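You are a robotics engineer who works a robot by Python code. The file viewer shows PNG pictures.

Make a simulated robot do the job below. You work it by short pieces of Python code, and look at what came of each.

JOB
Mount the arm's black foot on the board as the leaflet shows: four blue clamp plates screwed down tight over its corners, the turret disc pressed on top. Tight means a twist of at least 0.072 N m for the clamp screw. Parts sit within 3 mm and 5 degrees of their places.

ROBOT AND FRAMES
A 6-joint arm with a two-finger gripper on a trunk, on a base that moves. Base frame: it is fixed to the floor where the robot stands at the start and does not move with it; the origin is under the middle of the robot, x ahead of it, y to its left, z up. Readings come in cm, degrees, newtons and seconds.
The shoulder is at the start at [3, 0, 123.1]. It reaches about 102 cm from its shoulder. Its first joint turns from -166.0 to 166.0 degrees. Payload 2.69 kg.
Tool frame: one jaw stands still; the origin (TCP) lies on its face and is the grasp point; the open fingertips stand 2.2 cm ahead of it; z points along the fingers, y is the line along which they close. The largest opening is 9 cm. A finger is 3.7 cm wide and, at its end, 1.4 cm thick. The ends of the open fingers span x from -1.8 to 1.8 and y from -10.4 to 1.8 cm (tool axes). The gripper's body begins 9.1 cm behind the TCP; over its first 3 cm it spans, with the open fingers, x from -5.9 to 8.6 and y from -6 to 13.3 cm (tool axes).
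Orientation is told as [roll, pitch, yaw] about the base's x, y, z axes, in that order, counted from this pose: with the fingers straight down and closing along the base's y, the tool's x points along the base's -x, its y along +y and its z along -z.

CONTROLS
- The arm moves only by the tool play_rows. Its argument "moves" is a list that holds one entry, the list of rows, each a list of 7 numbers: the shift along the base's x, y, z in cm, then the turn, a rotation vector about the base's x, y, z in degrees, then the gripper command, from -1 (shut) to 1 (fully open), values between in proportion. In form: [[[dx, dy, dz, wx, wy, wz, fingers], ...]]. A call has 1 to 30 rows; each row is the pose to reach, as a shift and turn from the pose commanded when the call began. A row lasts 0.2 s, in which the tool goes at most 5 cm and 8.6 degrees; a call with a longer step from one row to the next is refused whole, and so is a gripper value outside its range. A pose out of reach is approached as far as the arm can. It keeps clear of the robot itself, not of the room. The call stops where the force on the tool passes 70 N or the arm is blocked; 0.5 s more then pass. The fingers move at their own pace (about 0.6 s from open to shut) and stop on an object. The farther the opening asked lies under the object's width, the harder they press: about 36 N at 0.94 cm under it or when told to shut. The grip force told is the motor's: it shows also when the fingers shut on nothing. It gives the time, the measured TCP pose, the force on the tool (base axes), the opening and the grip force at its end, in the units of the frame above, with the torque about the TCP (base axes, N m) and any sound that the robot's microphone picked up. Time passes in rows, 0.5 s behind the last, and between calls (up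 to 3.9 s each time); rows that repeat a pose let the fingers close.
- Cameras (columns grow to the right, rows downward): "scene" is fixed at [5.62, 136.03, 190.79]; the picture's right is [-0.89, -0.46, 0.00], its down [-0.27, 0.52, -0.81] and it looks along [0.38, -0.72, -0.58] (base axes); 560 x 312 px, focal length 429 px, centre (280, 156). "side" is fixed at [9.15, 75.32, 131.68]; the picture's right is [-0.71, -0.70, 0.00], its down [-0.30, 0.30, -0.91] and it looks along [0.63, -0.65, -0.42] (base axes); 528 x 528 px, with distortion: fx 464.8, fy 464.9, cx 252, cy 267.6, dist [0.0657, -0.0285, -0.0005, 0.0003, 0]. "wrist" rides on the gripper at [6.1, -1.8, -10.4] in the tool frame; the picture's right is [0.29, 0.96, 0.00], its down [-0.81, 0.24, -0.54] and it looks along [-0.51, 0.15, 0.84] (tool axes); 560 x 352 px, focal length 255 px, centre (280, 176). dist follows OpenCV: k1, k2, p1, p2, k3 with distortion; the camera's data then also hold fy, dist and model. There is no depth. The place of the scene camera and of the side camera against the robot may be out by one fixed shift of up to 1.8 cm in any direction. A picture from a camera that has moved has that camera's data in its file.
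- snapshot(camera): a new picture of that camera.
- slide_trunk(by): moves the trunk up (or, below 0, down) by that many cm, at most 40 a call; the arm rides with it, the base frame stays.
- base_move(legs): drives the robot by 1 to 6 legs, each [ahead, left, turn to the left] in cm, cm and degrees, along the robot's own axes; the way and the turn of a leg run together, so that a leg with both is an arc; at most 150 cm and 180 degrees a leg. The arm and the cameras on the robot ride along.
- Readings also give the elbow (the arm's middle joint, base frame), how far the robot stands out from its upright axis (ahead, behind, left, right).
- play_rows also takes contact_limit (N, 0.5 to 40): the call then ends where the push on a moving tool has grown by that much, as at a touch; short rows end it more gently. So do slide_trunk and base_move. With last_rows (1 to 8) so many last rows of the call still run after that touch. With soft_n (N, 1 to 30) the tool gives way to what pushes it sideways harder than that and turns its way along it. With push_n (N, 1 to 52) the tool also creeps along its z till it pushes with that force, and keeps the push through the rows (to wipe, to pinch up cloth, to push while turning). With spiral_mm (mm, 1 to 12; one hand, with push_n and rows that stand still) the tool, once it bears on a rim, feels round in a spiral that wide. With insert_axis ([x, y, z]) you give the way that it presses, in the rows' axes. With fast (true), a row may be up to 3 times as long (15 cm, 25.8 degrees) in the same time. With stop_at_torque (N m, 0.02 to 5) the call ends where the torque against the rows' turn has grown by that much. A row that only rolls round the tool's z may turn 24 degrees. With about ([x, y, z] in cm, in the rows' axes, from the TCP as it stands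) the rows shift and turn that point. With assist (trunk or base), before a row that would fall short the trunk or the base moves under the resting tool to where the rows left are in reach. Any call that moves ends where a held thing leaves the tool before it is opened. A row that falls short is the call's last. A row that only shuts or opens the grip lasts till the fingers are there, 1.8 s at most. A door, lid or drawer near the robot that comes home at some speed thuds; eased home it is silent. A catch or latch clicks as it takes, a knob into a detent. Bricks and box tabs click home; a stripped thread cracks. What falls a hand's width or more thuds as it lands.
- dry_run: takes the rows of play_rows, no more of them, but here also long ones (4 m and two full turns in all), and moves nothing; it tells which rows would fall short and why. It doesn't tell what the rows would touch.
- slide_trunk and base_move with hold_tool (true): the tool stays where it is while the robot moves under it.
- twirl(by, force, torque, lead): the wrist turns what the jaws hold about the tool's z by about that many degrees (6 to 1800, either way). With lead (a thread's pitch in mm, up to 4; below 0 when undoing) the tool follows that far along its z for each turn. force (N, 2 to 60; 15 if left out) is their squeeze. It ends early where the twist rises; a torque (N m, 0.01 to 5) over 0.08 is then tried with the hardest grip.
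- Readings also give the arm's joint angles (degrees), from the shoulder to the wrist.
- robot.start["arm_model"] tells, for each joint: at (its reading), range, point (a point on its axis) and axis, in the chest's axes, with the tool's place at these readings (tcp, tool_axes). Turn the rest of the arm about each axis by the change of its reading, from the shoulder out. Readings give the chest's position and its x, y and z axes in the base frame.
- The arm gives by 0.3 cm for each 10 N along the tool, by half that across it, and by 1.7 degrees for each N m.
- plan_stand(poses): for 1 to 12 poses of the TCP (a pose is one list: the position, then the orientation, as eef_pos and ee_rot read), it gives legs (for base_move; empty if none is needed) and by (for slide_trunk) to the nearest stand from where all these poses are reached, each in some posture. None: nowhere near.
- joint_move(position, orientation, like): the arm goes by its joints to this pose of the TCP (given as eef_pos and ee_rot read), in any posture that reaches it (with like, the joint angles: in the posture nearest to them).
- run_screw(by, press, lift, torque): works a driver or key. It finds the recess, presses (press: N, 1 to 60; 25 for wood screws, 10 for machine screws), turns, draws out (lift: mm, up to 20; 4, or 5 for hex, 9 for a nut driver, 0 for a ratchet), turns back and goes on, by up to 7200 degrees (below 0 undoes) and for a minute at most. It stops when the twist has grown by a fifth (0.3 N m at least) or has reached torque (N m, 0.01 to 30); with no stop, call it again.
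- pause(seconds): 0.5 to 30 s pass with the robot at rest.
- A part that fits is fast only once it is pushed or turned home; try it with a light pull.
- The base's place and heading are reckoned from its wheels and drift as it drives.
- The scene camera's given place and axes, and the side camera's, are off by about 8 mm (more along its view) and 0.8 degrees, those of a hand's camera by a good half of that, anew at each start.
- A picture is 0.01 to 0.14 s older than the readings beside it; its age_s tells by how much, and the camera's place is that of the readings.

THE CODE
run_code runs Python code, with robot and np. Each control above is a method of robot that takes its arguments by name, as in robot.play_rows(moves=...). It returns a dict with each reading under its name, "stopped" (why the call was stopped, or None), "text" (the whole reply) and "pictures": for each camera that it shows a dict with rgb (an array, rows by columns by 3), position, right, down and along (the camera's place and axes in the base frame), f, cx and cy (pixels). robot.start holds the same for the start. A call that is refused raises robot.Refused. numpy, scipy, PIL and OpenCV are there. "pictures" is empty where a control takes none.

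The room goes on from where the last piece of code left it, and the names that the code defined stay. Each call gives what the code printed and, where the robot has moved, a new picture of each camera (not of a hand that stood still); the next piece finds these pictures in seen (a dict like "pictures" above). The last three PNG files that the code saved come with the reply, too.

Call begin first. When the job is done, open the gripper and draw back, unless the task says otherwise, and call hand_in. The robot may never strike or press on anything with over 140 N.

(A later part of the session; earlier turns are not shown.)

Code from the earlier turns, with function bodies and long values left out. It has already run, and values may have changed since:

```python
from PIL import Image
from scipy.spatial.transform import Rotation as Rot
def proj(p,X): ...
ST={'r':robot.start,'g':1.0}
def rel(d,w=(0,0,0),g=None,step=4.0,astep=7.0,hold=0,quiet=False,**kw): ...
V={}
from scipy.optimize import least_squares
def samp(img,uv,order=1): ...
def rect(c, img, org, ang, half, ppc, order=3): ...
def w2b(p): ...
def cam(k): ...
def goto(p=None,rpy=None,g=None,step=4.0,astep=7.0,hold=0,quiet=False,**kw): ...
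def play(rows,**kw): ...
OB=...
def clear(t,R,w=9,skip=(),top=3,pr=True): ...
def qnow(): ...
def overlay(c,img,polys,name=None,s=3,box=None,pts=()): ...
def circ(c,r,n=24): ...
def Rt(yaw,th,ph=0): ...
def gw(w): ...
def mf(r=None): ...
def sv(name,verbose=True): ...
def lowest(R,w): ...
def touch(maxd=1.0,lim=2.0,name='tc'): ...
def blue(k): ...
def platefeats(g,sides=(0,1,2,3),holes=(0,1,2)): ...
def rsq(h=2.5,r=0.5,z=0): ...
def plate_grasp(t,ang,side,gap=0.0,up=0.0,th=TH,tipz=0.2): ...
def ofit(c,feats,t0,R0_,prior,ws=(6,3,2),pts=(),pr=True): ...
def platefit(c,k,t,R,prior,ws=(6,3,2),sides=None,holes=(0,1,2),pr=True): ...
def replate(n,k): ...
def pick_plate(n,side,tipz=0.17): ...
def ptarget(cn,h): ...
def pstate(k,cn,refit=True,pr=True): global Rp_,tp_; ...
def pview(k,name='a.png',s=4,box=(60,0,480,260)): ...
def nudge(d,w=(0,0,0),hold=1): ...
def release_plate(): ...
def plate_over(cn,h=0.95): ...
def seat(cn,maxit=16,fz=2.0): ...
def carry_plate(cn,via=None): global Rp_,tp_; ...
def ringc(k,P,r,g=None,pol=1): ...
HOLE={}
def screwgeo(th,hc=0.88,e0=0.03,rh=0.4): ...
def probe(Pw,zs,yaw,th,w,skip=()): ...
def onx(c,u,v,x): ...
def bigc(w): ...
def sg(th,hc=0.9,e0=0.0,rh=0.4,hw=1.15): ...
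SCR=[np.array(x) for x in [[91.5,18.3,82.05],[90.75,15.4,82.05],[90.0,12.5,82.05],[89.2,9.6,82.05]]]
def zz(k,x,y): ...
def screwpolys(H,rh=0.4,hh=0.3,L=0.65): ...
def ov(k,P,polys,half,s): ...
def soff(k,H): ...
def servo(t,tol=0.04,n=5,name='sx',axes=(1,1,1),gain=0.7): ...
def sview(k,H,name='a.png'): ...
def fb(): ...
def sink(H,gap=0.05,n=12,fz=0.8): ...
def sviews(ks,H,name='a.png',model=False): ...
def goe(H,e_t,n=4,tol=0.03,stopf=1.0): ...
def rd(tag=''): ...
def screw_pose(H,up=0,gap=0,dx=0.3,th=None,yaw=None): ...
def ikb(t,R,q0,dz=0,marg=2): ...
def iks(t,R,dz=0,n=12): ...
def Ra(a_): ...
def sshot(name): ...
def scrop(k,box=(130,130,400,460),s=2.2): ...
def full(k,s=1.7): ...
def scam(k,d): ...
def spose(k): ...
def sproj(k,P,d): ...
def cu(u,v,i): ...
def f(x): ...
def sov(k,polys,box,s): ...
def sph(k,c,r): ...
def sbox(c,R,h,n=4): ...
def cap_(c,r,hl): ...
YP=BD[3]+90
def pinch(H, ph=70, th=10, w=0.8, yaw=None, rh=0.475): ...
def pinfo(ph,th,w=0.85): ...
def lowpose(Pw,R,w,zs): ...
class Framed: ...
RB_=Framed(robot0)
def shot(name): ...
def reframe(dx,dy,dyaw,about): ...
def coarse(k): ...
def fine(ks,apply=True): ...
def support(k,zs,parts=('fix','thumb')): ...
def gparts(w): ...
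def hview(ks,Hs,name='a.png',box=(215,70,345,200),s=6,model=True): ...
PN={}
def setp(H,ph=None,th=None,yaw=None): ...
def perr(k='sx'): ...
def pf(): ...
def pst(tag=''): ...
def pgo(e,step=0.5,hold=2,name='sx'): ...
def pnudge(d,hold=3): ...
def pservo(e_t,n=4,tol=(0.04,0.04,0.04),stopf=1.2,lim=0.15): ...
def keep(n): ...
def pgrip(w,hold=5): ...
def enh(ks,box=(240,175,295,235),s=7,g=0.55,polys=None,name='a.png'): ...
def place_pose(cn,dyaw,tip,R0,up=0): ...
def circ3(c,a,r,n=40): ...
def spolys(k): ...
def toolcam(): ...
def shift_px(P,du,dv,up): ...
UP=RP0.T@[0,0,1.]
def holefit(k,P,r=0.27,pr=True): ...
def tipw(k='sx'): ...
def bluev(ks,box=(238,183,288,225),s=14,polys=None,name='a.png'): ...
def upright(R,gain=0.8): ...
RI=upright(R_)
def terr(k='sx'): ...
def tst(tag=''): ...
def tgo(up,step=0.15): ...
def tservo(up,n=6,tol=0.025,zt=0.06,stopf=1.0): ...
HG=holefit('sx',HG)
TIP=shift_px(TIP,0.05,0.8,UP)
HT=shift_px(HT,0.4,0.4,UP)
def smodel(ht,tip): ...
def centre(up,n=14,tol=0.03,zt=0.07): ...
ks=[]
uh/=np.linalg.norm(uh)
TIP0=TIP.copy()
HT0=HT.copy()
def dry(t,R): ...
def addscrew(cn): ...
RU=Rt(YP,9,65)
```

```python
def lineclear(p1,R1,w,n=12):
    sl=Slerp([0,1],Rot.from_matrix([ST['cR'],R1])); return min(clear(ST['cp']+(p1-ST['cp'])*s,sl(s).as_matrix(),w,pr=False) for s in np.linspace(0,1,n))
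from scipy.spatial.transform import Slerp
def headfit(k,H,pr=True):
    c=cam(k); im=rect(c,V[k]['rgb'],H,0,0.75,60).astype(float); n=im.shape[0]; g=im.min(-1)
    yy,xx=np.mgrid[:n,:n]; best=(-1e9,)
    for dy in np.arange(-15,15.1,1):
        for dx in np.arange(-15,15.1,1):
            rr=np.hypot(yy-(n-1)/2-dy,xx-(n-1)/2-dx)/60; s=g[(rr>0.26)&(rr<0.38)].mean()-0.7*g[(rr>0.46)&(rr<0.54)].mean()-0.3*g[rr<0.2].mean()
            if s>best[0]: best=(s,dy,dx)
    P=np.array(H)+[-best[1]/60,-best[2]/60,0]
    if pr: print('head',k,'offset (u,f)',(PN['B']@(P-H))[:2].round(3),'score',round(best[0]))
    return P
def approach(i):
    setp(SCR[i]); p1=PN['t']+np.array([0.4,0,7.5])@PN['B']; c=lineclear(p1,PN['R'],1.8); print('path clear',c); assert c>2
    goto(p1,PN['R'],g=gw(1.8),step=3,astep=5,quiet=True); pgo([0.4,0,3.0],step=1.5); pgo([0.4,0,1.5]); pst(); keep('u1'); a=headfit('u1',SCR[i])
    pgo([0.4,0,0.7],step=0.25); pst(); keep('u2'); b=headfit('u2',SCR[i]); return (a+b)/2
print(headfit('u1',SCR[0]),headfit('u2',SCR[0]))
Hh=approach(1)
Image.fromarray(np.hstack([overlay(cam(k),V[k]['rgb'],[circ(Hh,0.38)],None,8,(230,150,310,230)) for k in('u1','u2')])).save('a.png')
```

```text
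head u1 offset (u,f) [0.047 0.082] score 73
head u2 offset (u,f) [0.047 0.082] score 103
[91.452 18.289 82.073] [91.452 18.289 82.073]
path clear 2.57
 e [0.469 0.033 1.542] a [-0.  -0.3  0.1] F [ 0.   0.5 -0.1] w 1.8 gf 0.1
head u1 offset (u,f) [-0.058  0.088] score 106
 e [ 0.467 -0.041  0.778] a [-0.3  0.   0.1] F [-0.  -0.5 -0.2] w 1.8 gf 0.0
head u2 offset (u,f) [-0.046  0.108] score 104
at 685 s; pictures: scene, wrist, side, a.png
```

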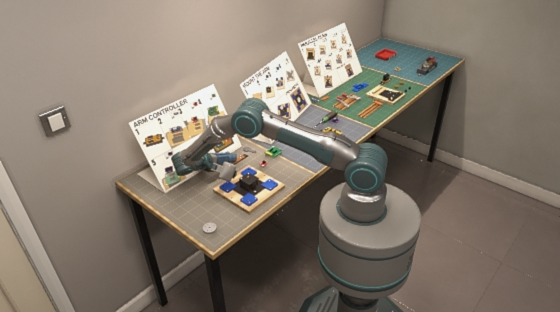

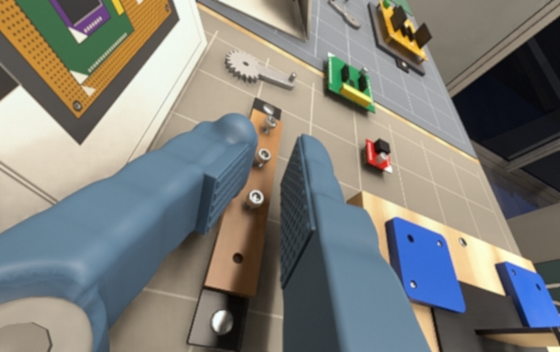

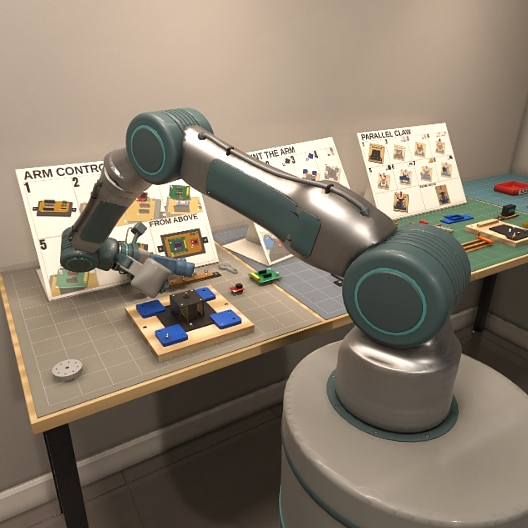

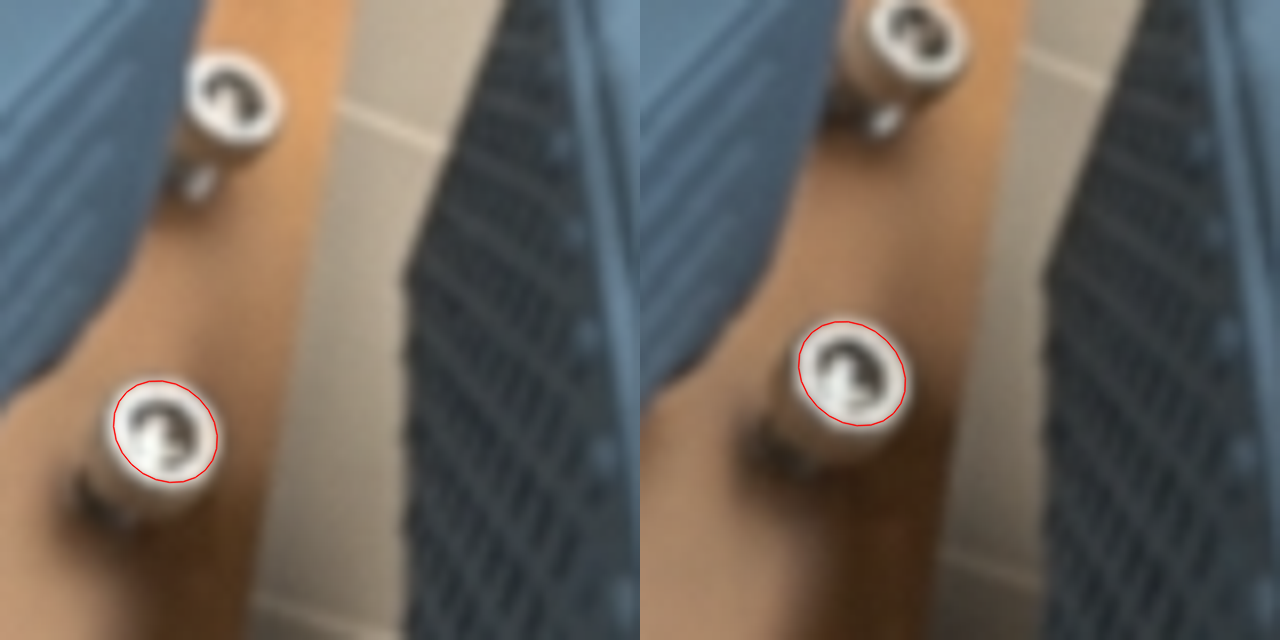

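```python
def holefit(k,P,r=0.27,pr=True,ch=2,minc=25):
    img=V[k]['rgb'].astype(float); c=cam(k); g=img[...,ch]
    an=np.linspace(0,2*np.pi,48,endpoint=False); d=np.c_[np.cos(an),np.sin(an),0*an]; P=np.array(P,float).copy(); P0=P.copy()
    for it in range(3):
        rr=np.linspace(r-0.16,r+0.16,33); pts=[]
        for di in d:
            v=samp(g,proj(c,P+rr[:,None]*di),3); lo,hi=v[:6].mean(),v[-6:].mean()
            if hi-lo<minc: continue
            j=np.where((v[:-1]<(lo+hi)/2)&(v[1:]>=(lo+hi)/2))[0]
            if len(j): j=j[-1]; pts.append(P+di*(rr[j]+((lo+hi)/2-v[j])/(v[j+1]-v[j])*0.01))
        if len(pts)<12: print('hole not found'); return P0
        pts=np.array(pts); s=least_squares(lambda x:(np.hypot(*(pts[:,:2]-x[:2]).T)-x[2])/0.01,[*P[:2],r],loss='cauchy'); P[:2]=s.x[:2]
    if pr: print('hole',k,'offset',(P-P0)[:2].round(3),'uf',(PN['B']@(P-P0))[:2].round(3),'r',s.x[2].round(3),'n',len(pts),'mad',np.median(abs(s.fun)).round(2))
    return P
for k in('u1','u2'): holefit(k,SCR[0]-[0,0,0.93],ch=0,minc=15)
def grab(Hh):
    o=PN['B']@(Hh-PN['H']); tg=np.array([o[0]-0.05,o[1]-0.03,-0.14])
    pgo(tg+[0.25,0,0.4],step=0.15); pst(); pgo(tg+[0.12,0,0.12],step=0.1); pst(); pgrip(1.15)
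    pservo(tg,n=6,tol=(0.05,0.06,0.05)); e=perr()[0]-tg
    if abs(e[0])>0.09 or abs(e[1])>0.1 or abs(e[2])>0.08: print('not aligned',e); return None
    pgrip(0.77); keep('u5'); return tg
tg=grab(Hh)
if tg is not None and ST['r']['grip_force']>2:
    for i in range(2):
        e=perr()[0]-tg; pnudge([-0.3*e[0],-0.3*e[1],0.18]); pst()
    keep('u6'); enh(['u5','u6'],box=(240,180,290,225),s=14,polys=spolys)
```

```text
hole u1 offset [ 0.079 -0.052] uf [-0.09   0.029] r 0.253 n 48 mad 0.33
hole u2 offset [ 0.081 -0.055] uf [-0.093  0.032] r 0.251 n 48 mad 0.29
 e [0.033 0.057 0.297] a [-0.   0.1 -0.2] F [-0.4 -0.1 -0.5] w 1.8 gf 0.0
 e [ 0.024  0.099 -0.083] a [-0.   0.1 -0.2] F [-0.   0.1 -0.5] w 1.8 gf 0.1
cmd 1.15 e [ 0.094  0.028 -0.112] a [ 0.   0.1 -0.2] F [-0.1  0.   0. ] w 1.19 gf 0.1
 e [-0.082  0.178 -0.033] a [-0.   0.1 -0.2] F [-0.1  0.2  0.2] w 1.19 gf 0.1
 e [-0.146  0.107  0.027] a [ 0.   0.1 -0.2] F [ 0.2 -0.2  0.4] w 1.19 gf 0.0
 e [-0.126  0.015 -0.171] a [ 0.   0.1 -0.2] F [0.3 0.2 0.3] w 1.19 gf 0.0
cmd 0.77 e [-0.147  0.012 -0.183] a [ 0.   0.  -0.2] F [ 0.1 -0.1  0.5] w 0.84 gf 2.0
at 693 s; pictures: scene, wrist, side
```

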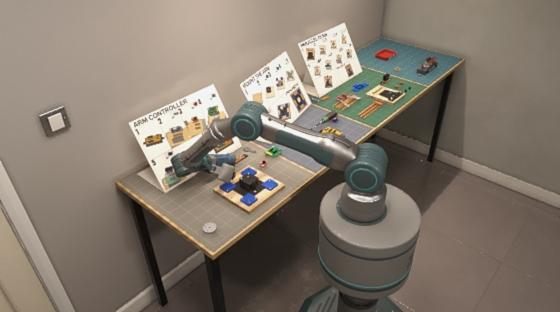

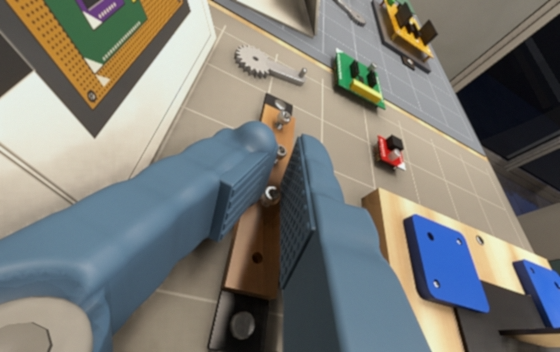

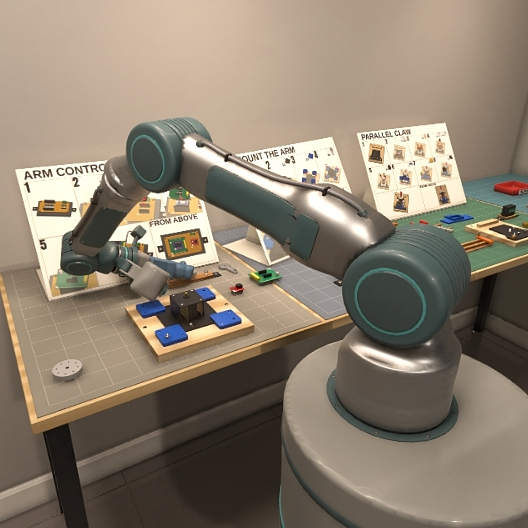

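```python
pgrip(1.1); pgrip(0.72); keep('u5'); tg=np.array([-0.1,0.04,0])
for i in range(2):
    e=perr()[0]-tg; pnudge([-0.3*e[0],-0.3*e[1],0.18]); pst()
keep('u6'); r=RB_.pause(seconds=4); ST['r']=r; sv('sx',False); pst(); keep('u7'); enh(['u5','u6','u7'],box=(240,180,290,225),s=12,polys=spolys)
```

```text
cmd 1.10 e [-0.199  0.009 -0.157] a [ 0.1 -0.1 -0.2] F [0.1 0.1 0.2] w 1.08 gf 0.1
cmd 0.72 e [-0.118 -0.008 -0.189] a [ 0.2 -0.2 -0.2] F [-0.  -0.2  0.2] w 0.85 gf 3.3
 e [-0.117  0.032 -0.008] a [ 0.2 -0.2 -0.2] F [-0.5  0.  -0.5] w 0.85 gf 3.3
 e [-0.129  0.032  0.155] a [ 0.3 -0.2 -0.2] F [ 0.2 -0.1 -0.2] w 0.85 gf 4.1
 e [-0.123  0.032  0.15 ] a [ 0.3 -0.2 -0.2] F [ 0.2  0.  -0.2] w 0.85 gf 3.3
at 701 s; pictures: scene, wrist, side, a.png
```

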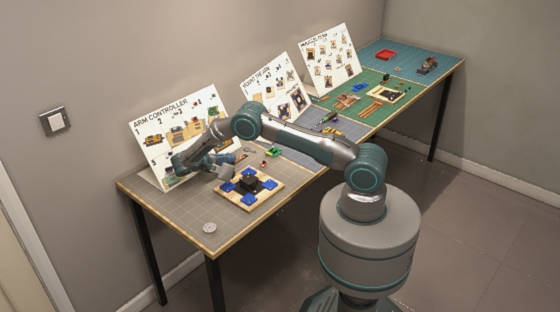

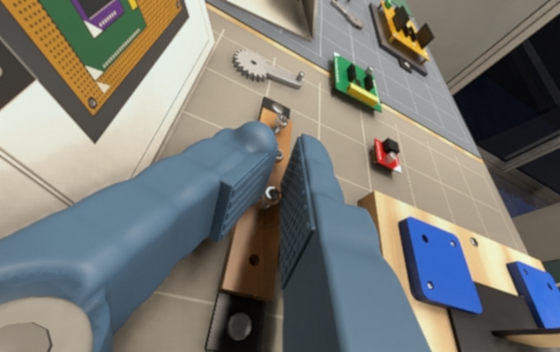

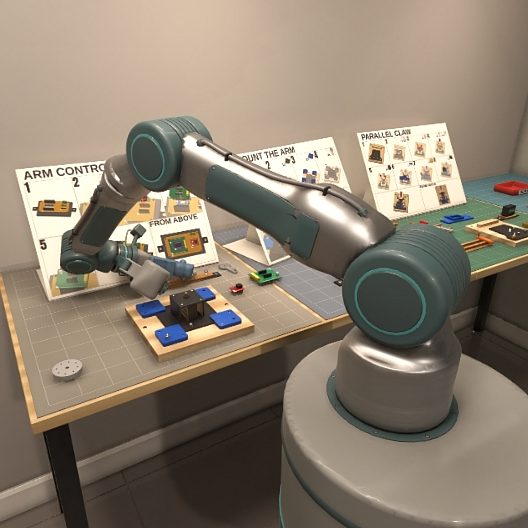

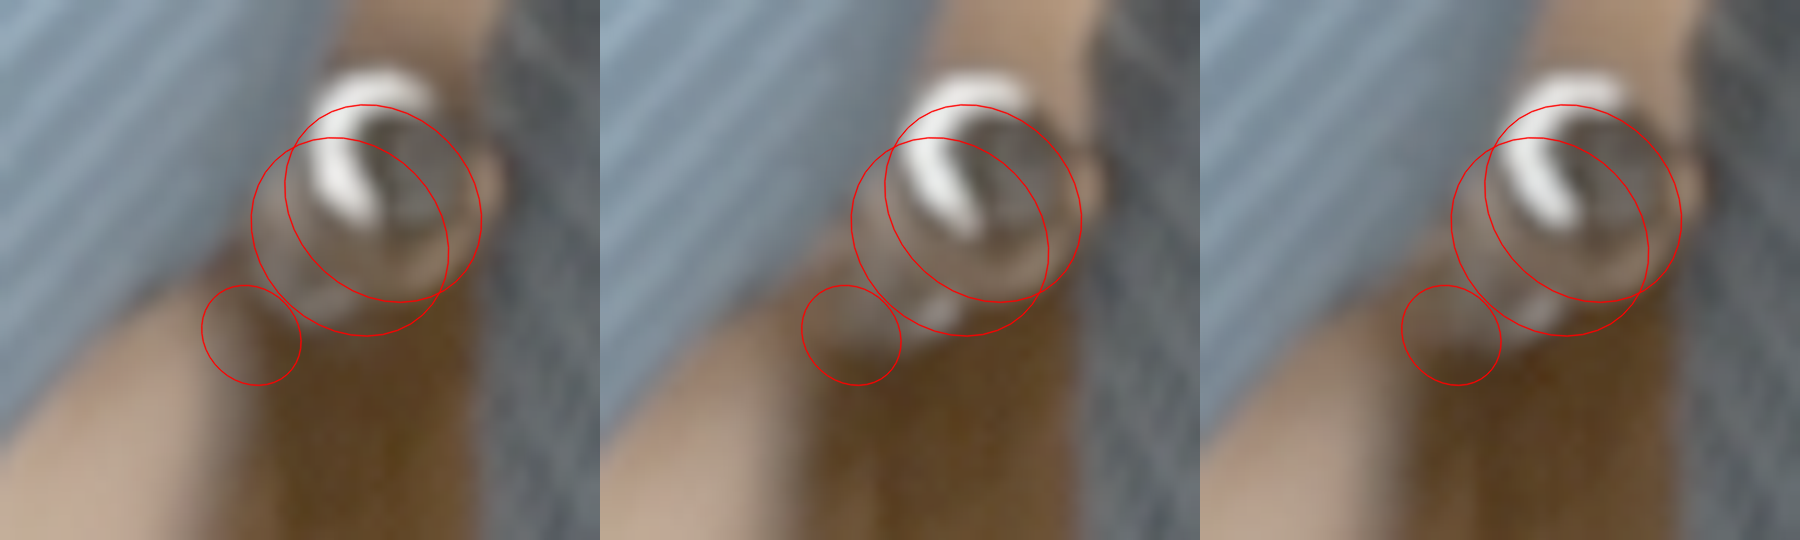

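```python
def extract(tg):
    ks=[]
    for i in range(6):
        e=perr()[0]-tg; pnudge([-0.3*e[0],-0.3*e[1],0.2]); pst(); keep('v%d'%i); ks.append('v%d'%i)
        if perr()[0][2]>0.95: break
    return ks
def carry(cn,dy):
    global RI,HG
    rel([0,0,7],step=1.0,quiet=True); sv('sx',False); assert ST['r']['grip_force']>1.5
    t_,RI=place_pose(cn,dy,TIP,PN['R'],0); mid=t_+[0,0,7]; c=lineclear(mid,RI,0.8); print('path clear',c); assert c>1.5
    goto(mid,RI,step=1.5,astep=3,quiet=True); sv('sx',False); print('down clear',lineclear(t_+[0,0,0.8],RI,0.8))
    goto(t_+[0,0,2.2],RI,step=1,quiet=True,hold=1); sv('sx',False); HG=HOLE[cn].copy(); tgo(1.3,0.3); keep('w1'); HG=holefit('w1',HOLE[cn])
ks=extract(tg); enh(ks[-4:],box=(240,180,290,225),s=9,name='b.png')
TIP=TIP0+0.1*UP; HT=HT0+0.1*UP
carry('NR',35); tgo(0.6,0.2); keep('w2')
enh(['w1','w2'],box=(238,180,290,228),s=16,polys=lambda k:spolys(k)+[circ(HG,0.27)]); enh(['w1','w2'],box=(238,180,290,228),s=16,name='c.png')
```

```text
e [-0.161  0.028  0.434] a [ 0.2 -0.2 -0.2] F [-0.1 -0.2 -0. ] w 0.85 gf 3.7
 e [-0.06   0.02   0.579] a [ 0.2 -0.2 -0.2] F [-0.1  0.1 -0.2] w 0.85 gf 3.8
 e [-0.093  0.005  0.789] a [ 0.3 -0.2 -0.2] F [-0.   0.   0.1] w 0.85 gf 3.9
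 e [-0.102  0.027  0.943] a [ 0.2 -0.2 -0.2] F [ 0.  -0.   0.2] w 0.85 gf 3.2
 e [-0.11   0.027  1.104] a [ 0.3 -0.2 -0.2] F [0.3 0.2 0.3] w 0.85 gf 3.6
path clear 4.38
down clear 1.17
 tip-hole [0.089 0.155 1.146] F [ 0.2  0.4 -0.4] w 0.85 gf 3.4
hole w1 offset [0.03  0.006] uf [-0.028 -0.014] r 0.241 n 48 mad 0.47
 tip-hole [ 0.106 -0.164  0.665] F [ 0.2 -0.1 -0.4] w 0.85 gf 3.4
at 715 s; pictures: scene, wrist, side, b.png, a.png, c.png
```

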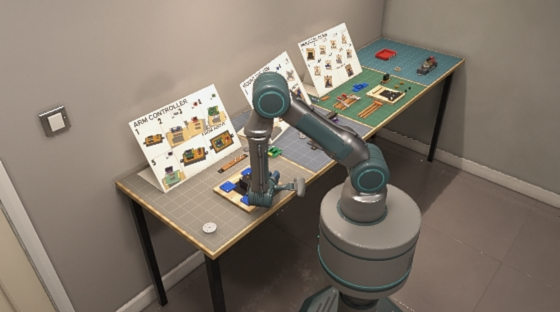

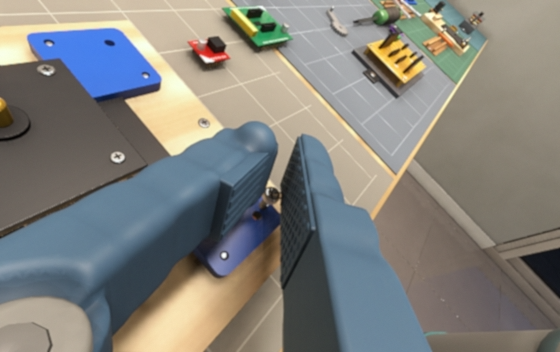

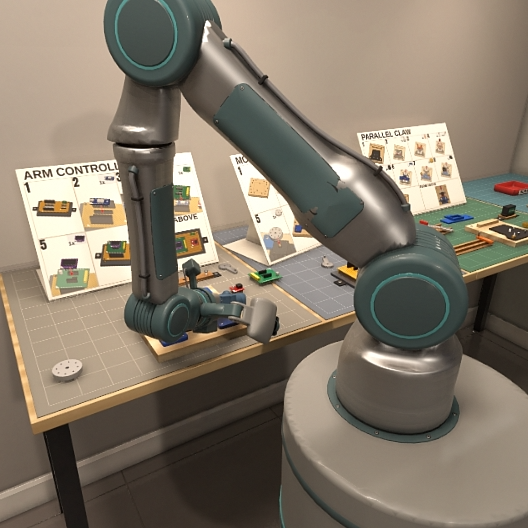

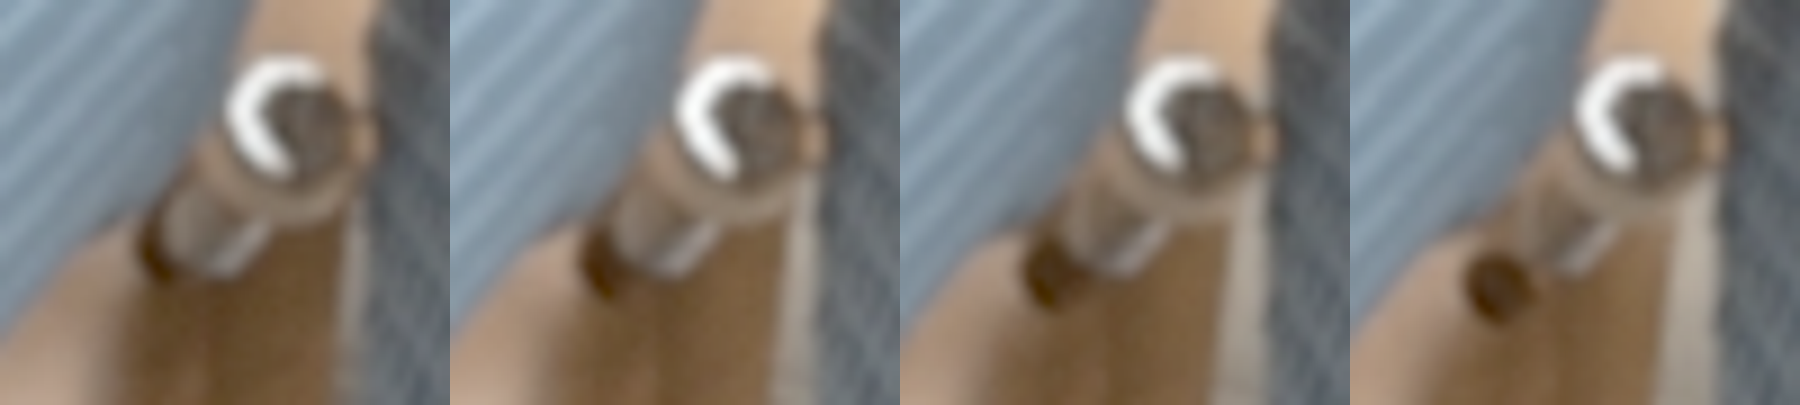

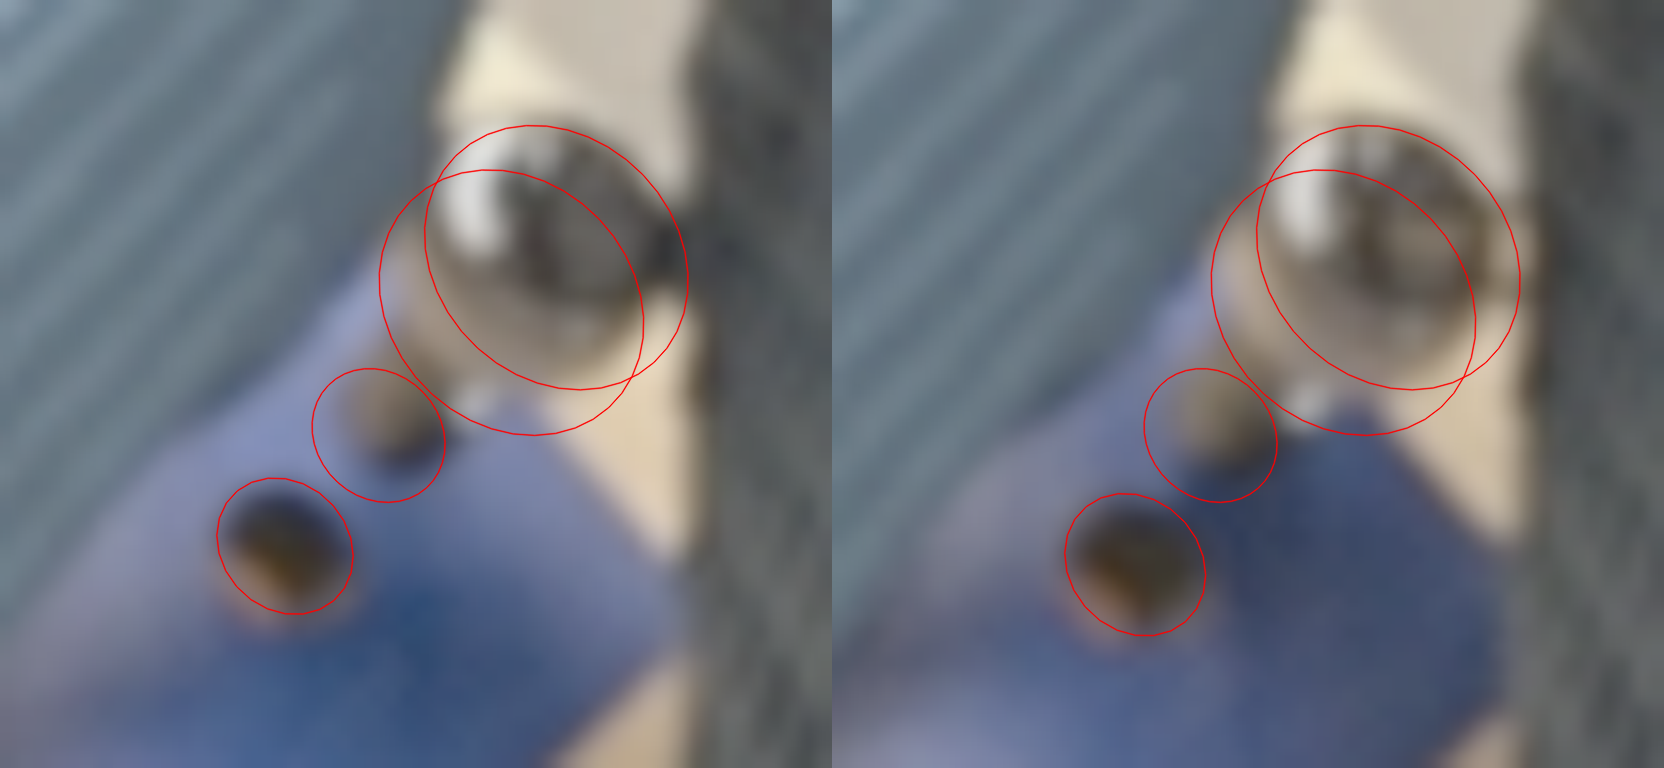

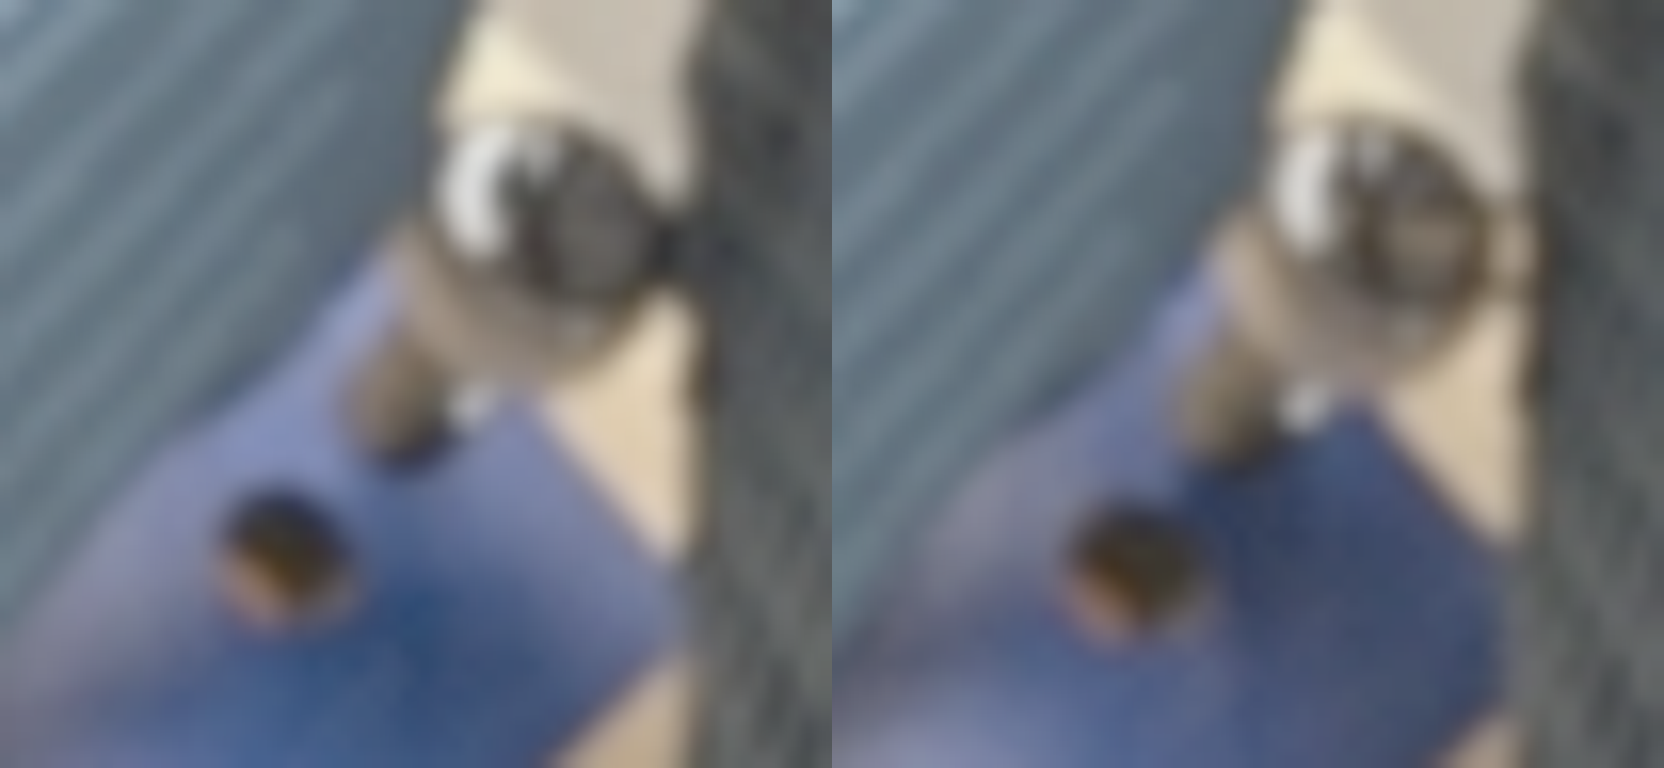

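```python
def settip(dz,uv_tip,uv_head):
    global TIP,HT
    c=toolcam(); TIP=TIP0+dz*UP; HT=HT0+dz*0.6*UP
    TIP=shift_px(TIP,*(np.array(uv_tip)-proj(c,TIP)[0]),UP); HT=shift_px(HT,*(np.array(uv_head)-proj(c,HT)[0]),UP); print('axis',PN['B']@PN['R']@(HT-TIP))
c_=toolcam(); print(proj(c_,TIP),proj(c_,HT))
settip(0.3,proj(c_,TIP)[0]+[1.7,-1.45],proj(c_,HT)[0]+[0.5,-1.3])
HG=HOLE['NR'].copy(); RI=upright(RI,0.6); t_=HG-RI@TIP; clear(t_-[0,0,0.6],RI,1.2,top=4)
tgo(0.6,0.15); centre(0.3,n=5,tol=0.05); keep('w3')
enh(['w3'],box=(238,180,290,228),s=16,polys=lambda k:spolys(k)+[circ(HG,0.27)]); enh(['w3'],box=(238,180,290,228),s=16,name='c.png')
```

```text
[[261.43  207.445]] [[273.268 195.592]]
axis [-0.081 -0.081  1.549]
clear [(-0.28, 'thumb', 'pNR'), (-0.26, 'fix', 'pNR'), (0.51, 'fix', 'board'), (0.72, 'thumb', 'board')]
 tip-hole [-0.182  0.041  0.57 ] F [-0.   0.  -0.4] w 0.85 gf 3.6
 tip-hole [-0.028  0.016  0.408] F [-0.2  0.2 -0.4] w 0.85 gf 3.3
 tip-hole [-0.025  0.071  0.411] F [-0.2 -0.   0. ] w 0.85 gf 3.6
 tip-hole [0.021 0.01  0.307] F [ 0.1 -0.3  0. ] w 0.85 gf 2.9
at 719 s; pictures: scene, wrist, side, a.png, c.png
```

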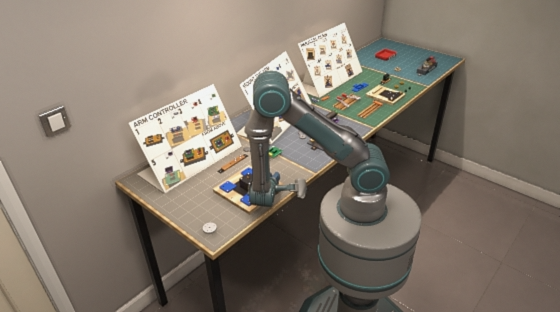

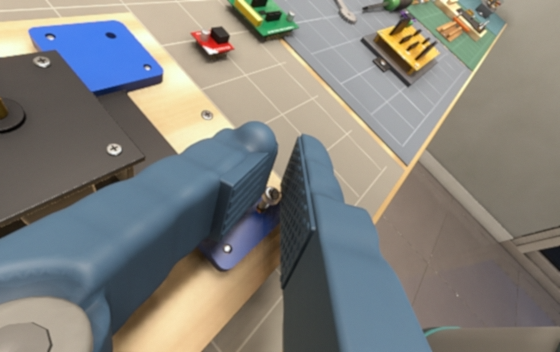

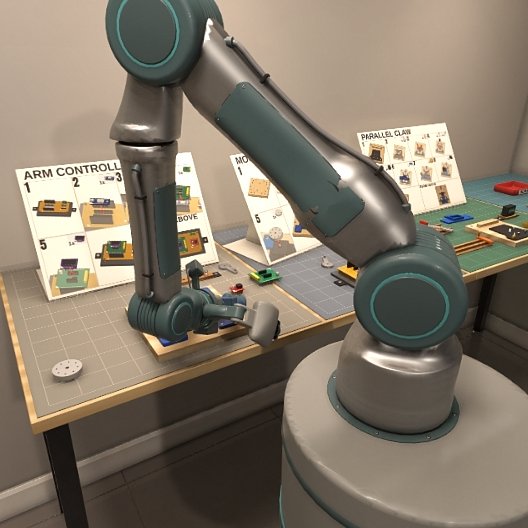

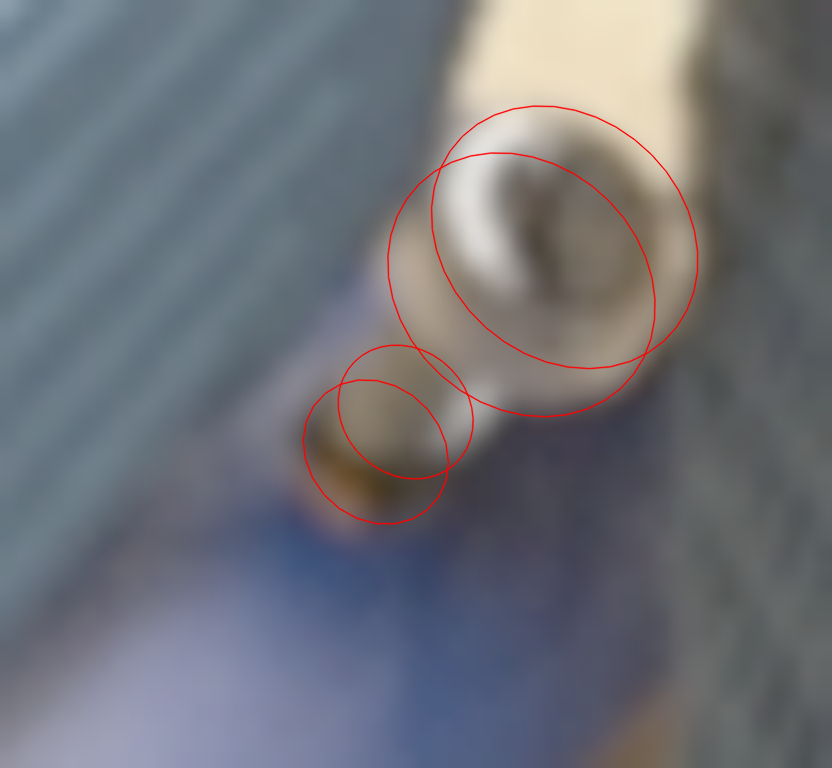

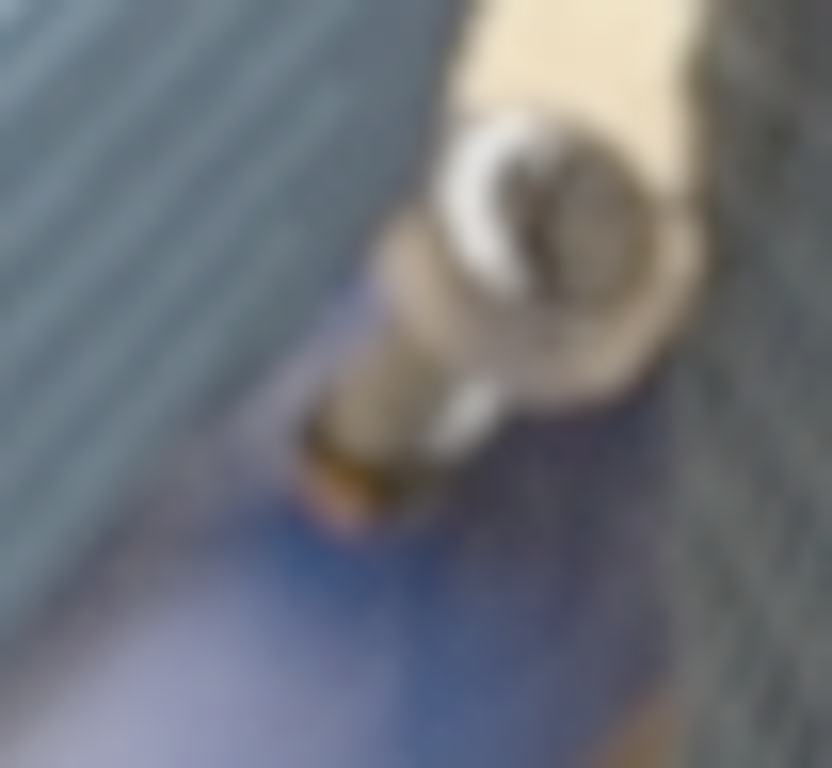

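```python
def insert(depth=0.33,n=16,lattol=0.06):
    for i in range(n):
        e=terr(); lat=np.hypot(*e[:2]); dz=-0.08 if (lat<lattol or e[2]<-0.12 or e[2]>0.15) else 0.0
        g_=0.4 if e[2]>-0.12 else 0.25
        nudge([-g_*e[0],-g_*e[1],dz],hold=3); sv('sx',False); tst()
        if np.linalg.norm(mf())>1.1: return False
        if terr()[2]<-depth: return True
print(insert()); keep('x4')
enh(['w3','x4'],box=(238,180,290,228),s=16,polys=lambda k:spolys(k)+[circ(HG,0.27)]); enh(['w3','x4'],box=(238,180,290,228),s=16,name='c.png')
```

```text
tip-hole [0.022 0.054 0.307] F [-0.2 -0.1 -0.3] w 0.85 gf 4.1
 tip-hole [0.013 0.09  0.191] F [-0.1  0.   0. ] w 0.85 gf 3.1
 tip-hole [-0.031  0.019  0.077] F [-0.1 -0.2 -0.1] w 0.85 gf 3.6
 tip-hole [ 0.012 -0.037 -0.023] F [ 0.2  0.4 -0.3] w 0.85 gf 3.6
 tip-hole [ 0.013 -0.036 -0.024] F [-0.3  0.2  0.1] w 0.85 gf 3.4
 tip-hole [ 0.013  0.011 -0.169] F [-0.1  0.1  0. ] w 0.85 gf 4.0
 tip-hole [ 0.01   0.008 -0.169] F [-0.2  0.2 -0.2] w 0.85 gf 3.8
 tip-hole [ 0.013  0.038 -0.266] F [0.2 0.1 0. ] w 0.85 gf 3.5
 tip-hole [ 0.009  0.105 -0.39 ] F [ 0.1 -0.2  0.3] w 0.85 gf 3.6
True
at 727 s; pictures: scene, wrist, side, a.png, c.png
```

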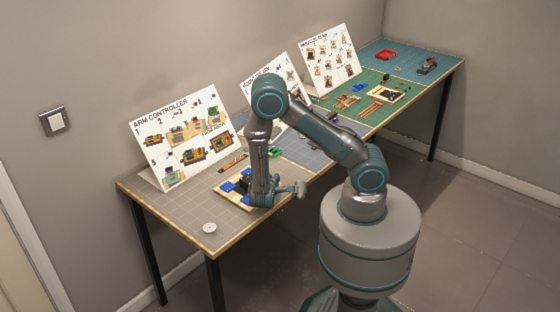

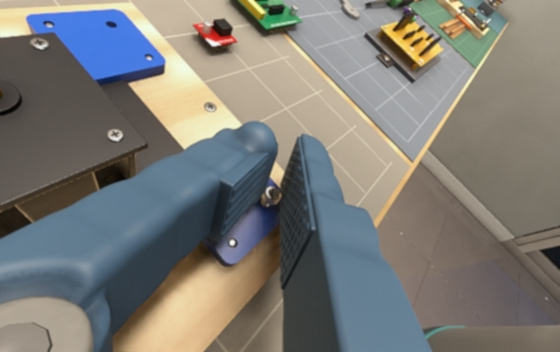

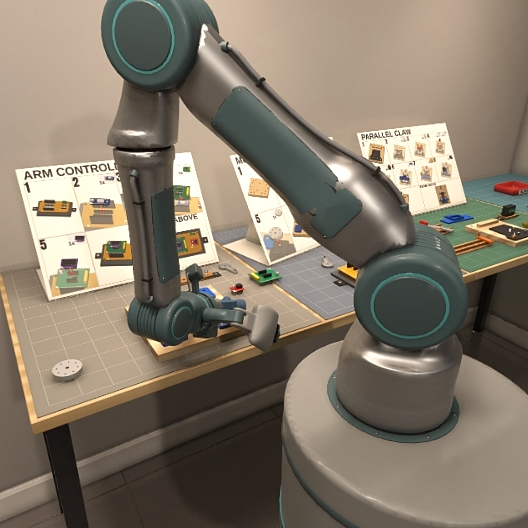

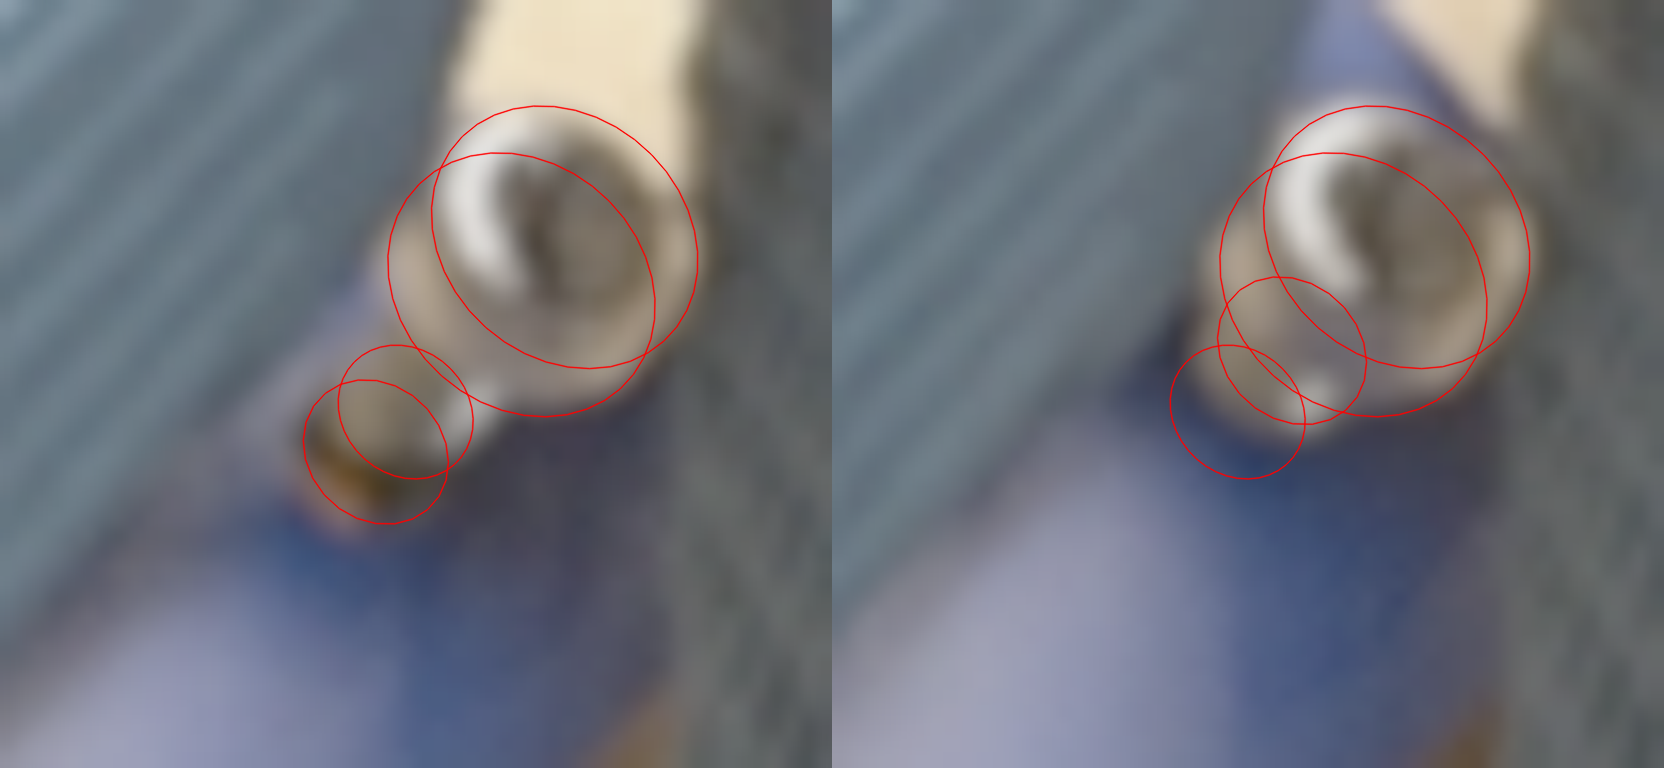

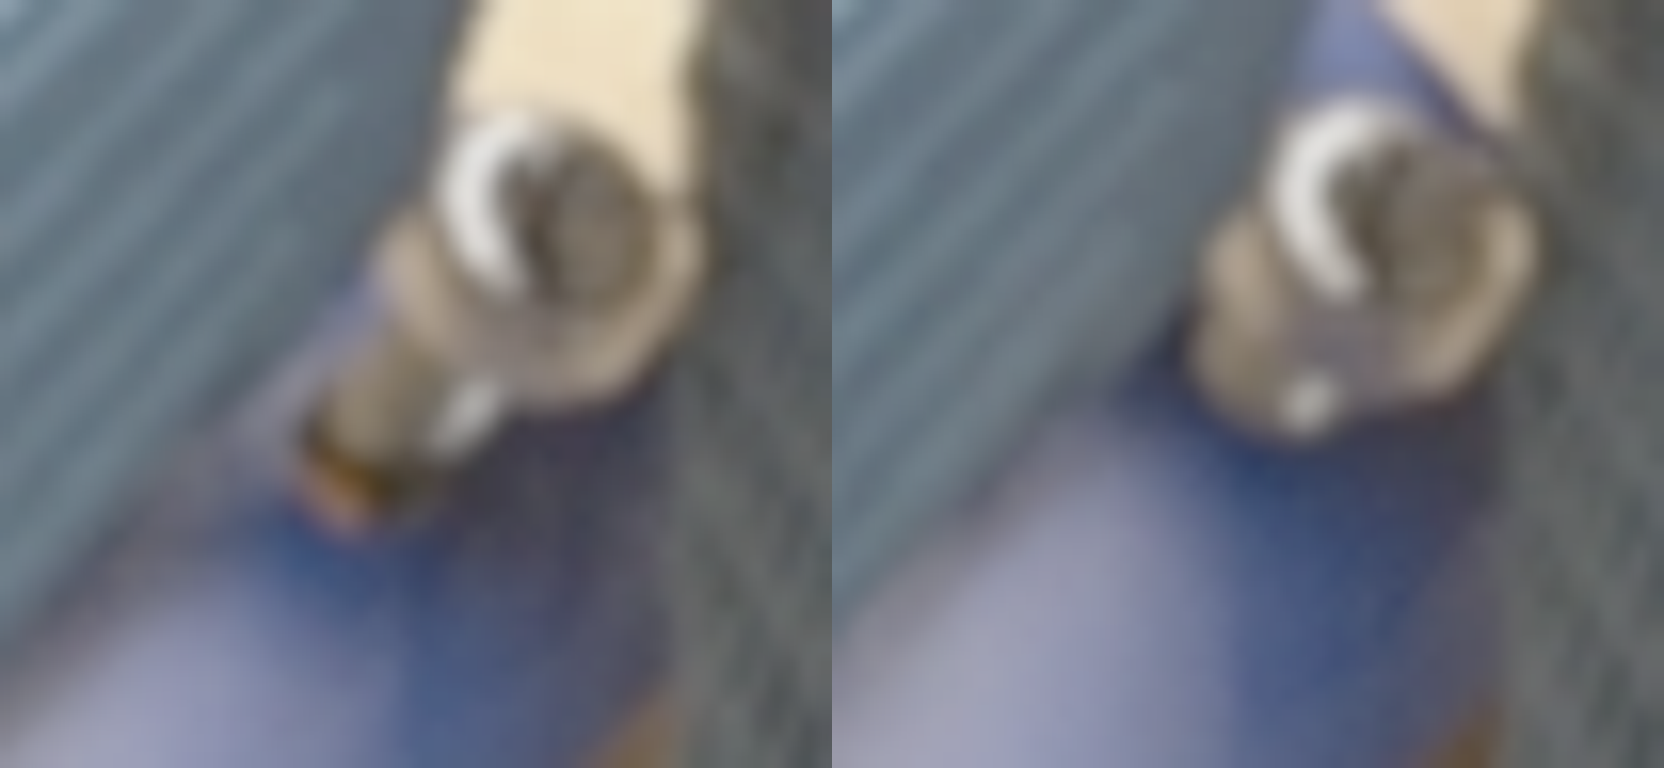

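```python
def release(cn):
    play([[0,0,0,0,0,0,gw(1.15)]]*5); sv('sx',False); tst('open'); keep('x5')
    uh=RI[:,1]*[1,1,0]; uh/=np.linalg.norm(uh)
    rel(0.12*uh+[0,0,0.3],step=0.1,quiet=True,hold=1); rel([0,0,1.2],step=0.3,quiet=True,hold=1); sv('sx',False); tst(); keep('x6'); keep('done'+cn); addscrew(cn)
    enh(['x5','x6'],box=(235,180,290,235),s=11,name='b.png')
release('NR')
rel([0,0,7],step=1.5,quiet=True)
Hh=approach(2)
Image.fromarray(np.hstack([overlay(cam(k),V[k]['rgb'],[circ(Hh,0.38)],None,8,(230,150,310,230)) for k in('u1','u2')])).save('a.png')
```

```text
open tip-hole [-0.017  0.122 -0.389] F [-1.1 -0.2  1.6] w 1.1 gf 0.0
 tip-hole [-0.132 -0.149  1.022] F [-0.4 -0.6  0.5] w 1.1 gf 0.0
path clear 4.64
 e [0.433 0.093 1.526] a [ 0.1 -0.2 -0.2] F [-0.2  0.   0.1] w 1.86 gf 0.1
head u1 offset (u,f) [-0.042  0.092] score 108
 e [0.467 0.072 0.672] a [-0.2  0.1  0.3] F [ 0.1 -0.2 -0.4] w 1.86 gf 0.1
head u2 offset (u,f) [-0.026  0.097] score 102
at 738 s; pictures: scene, wrist, side, b.png, a.png
```

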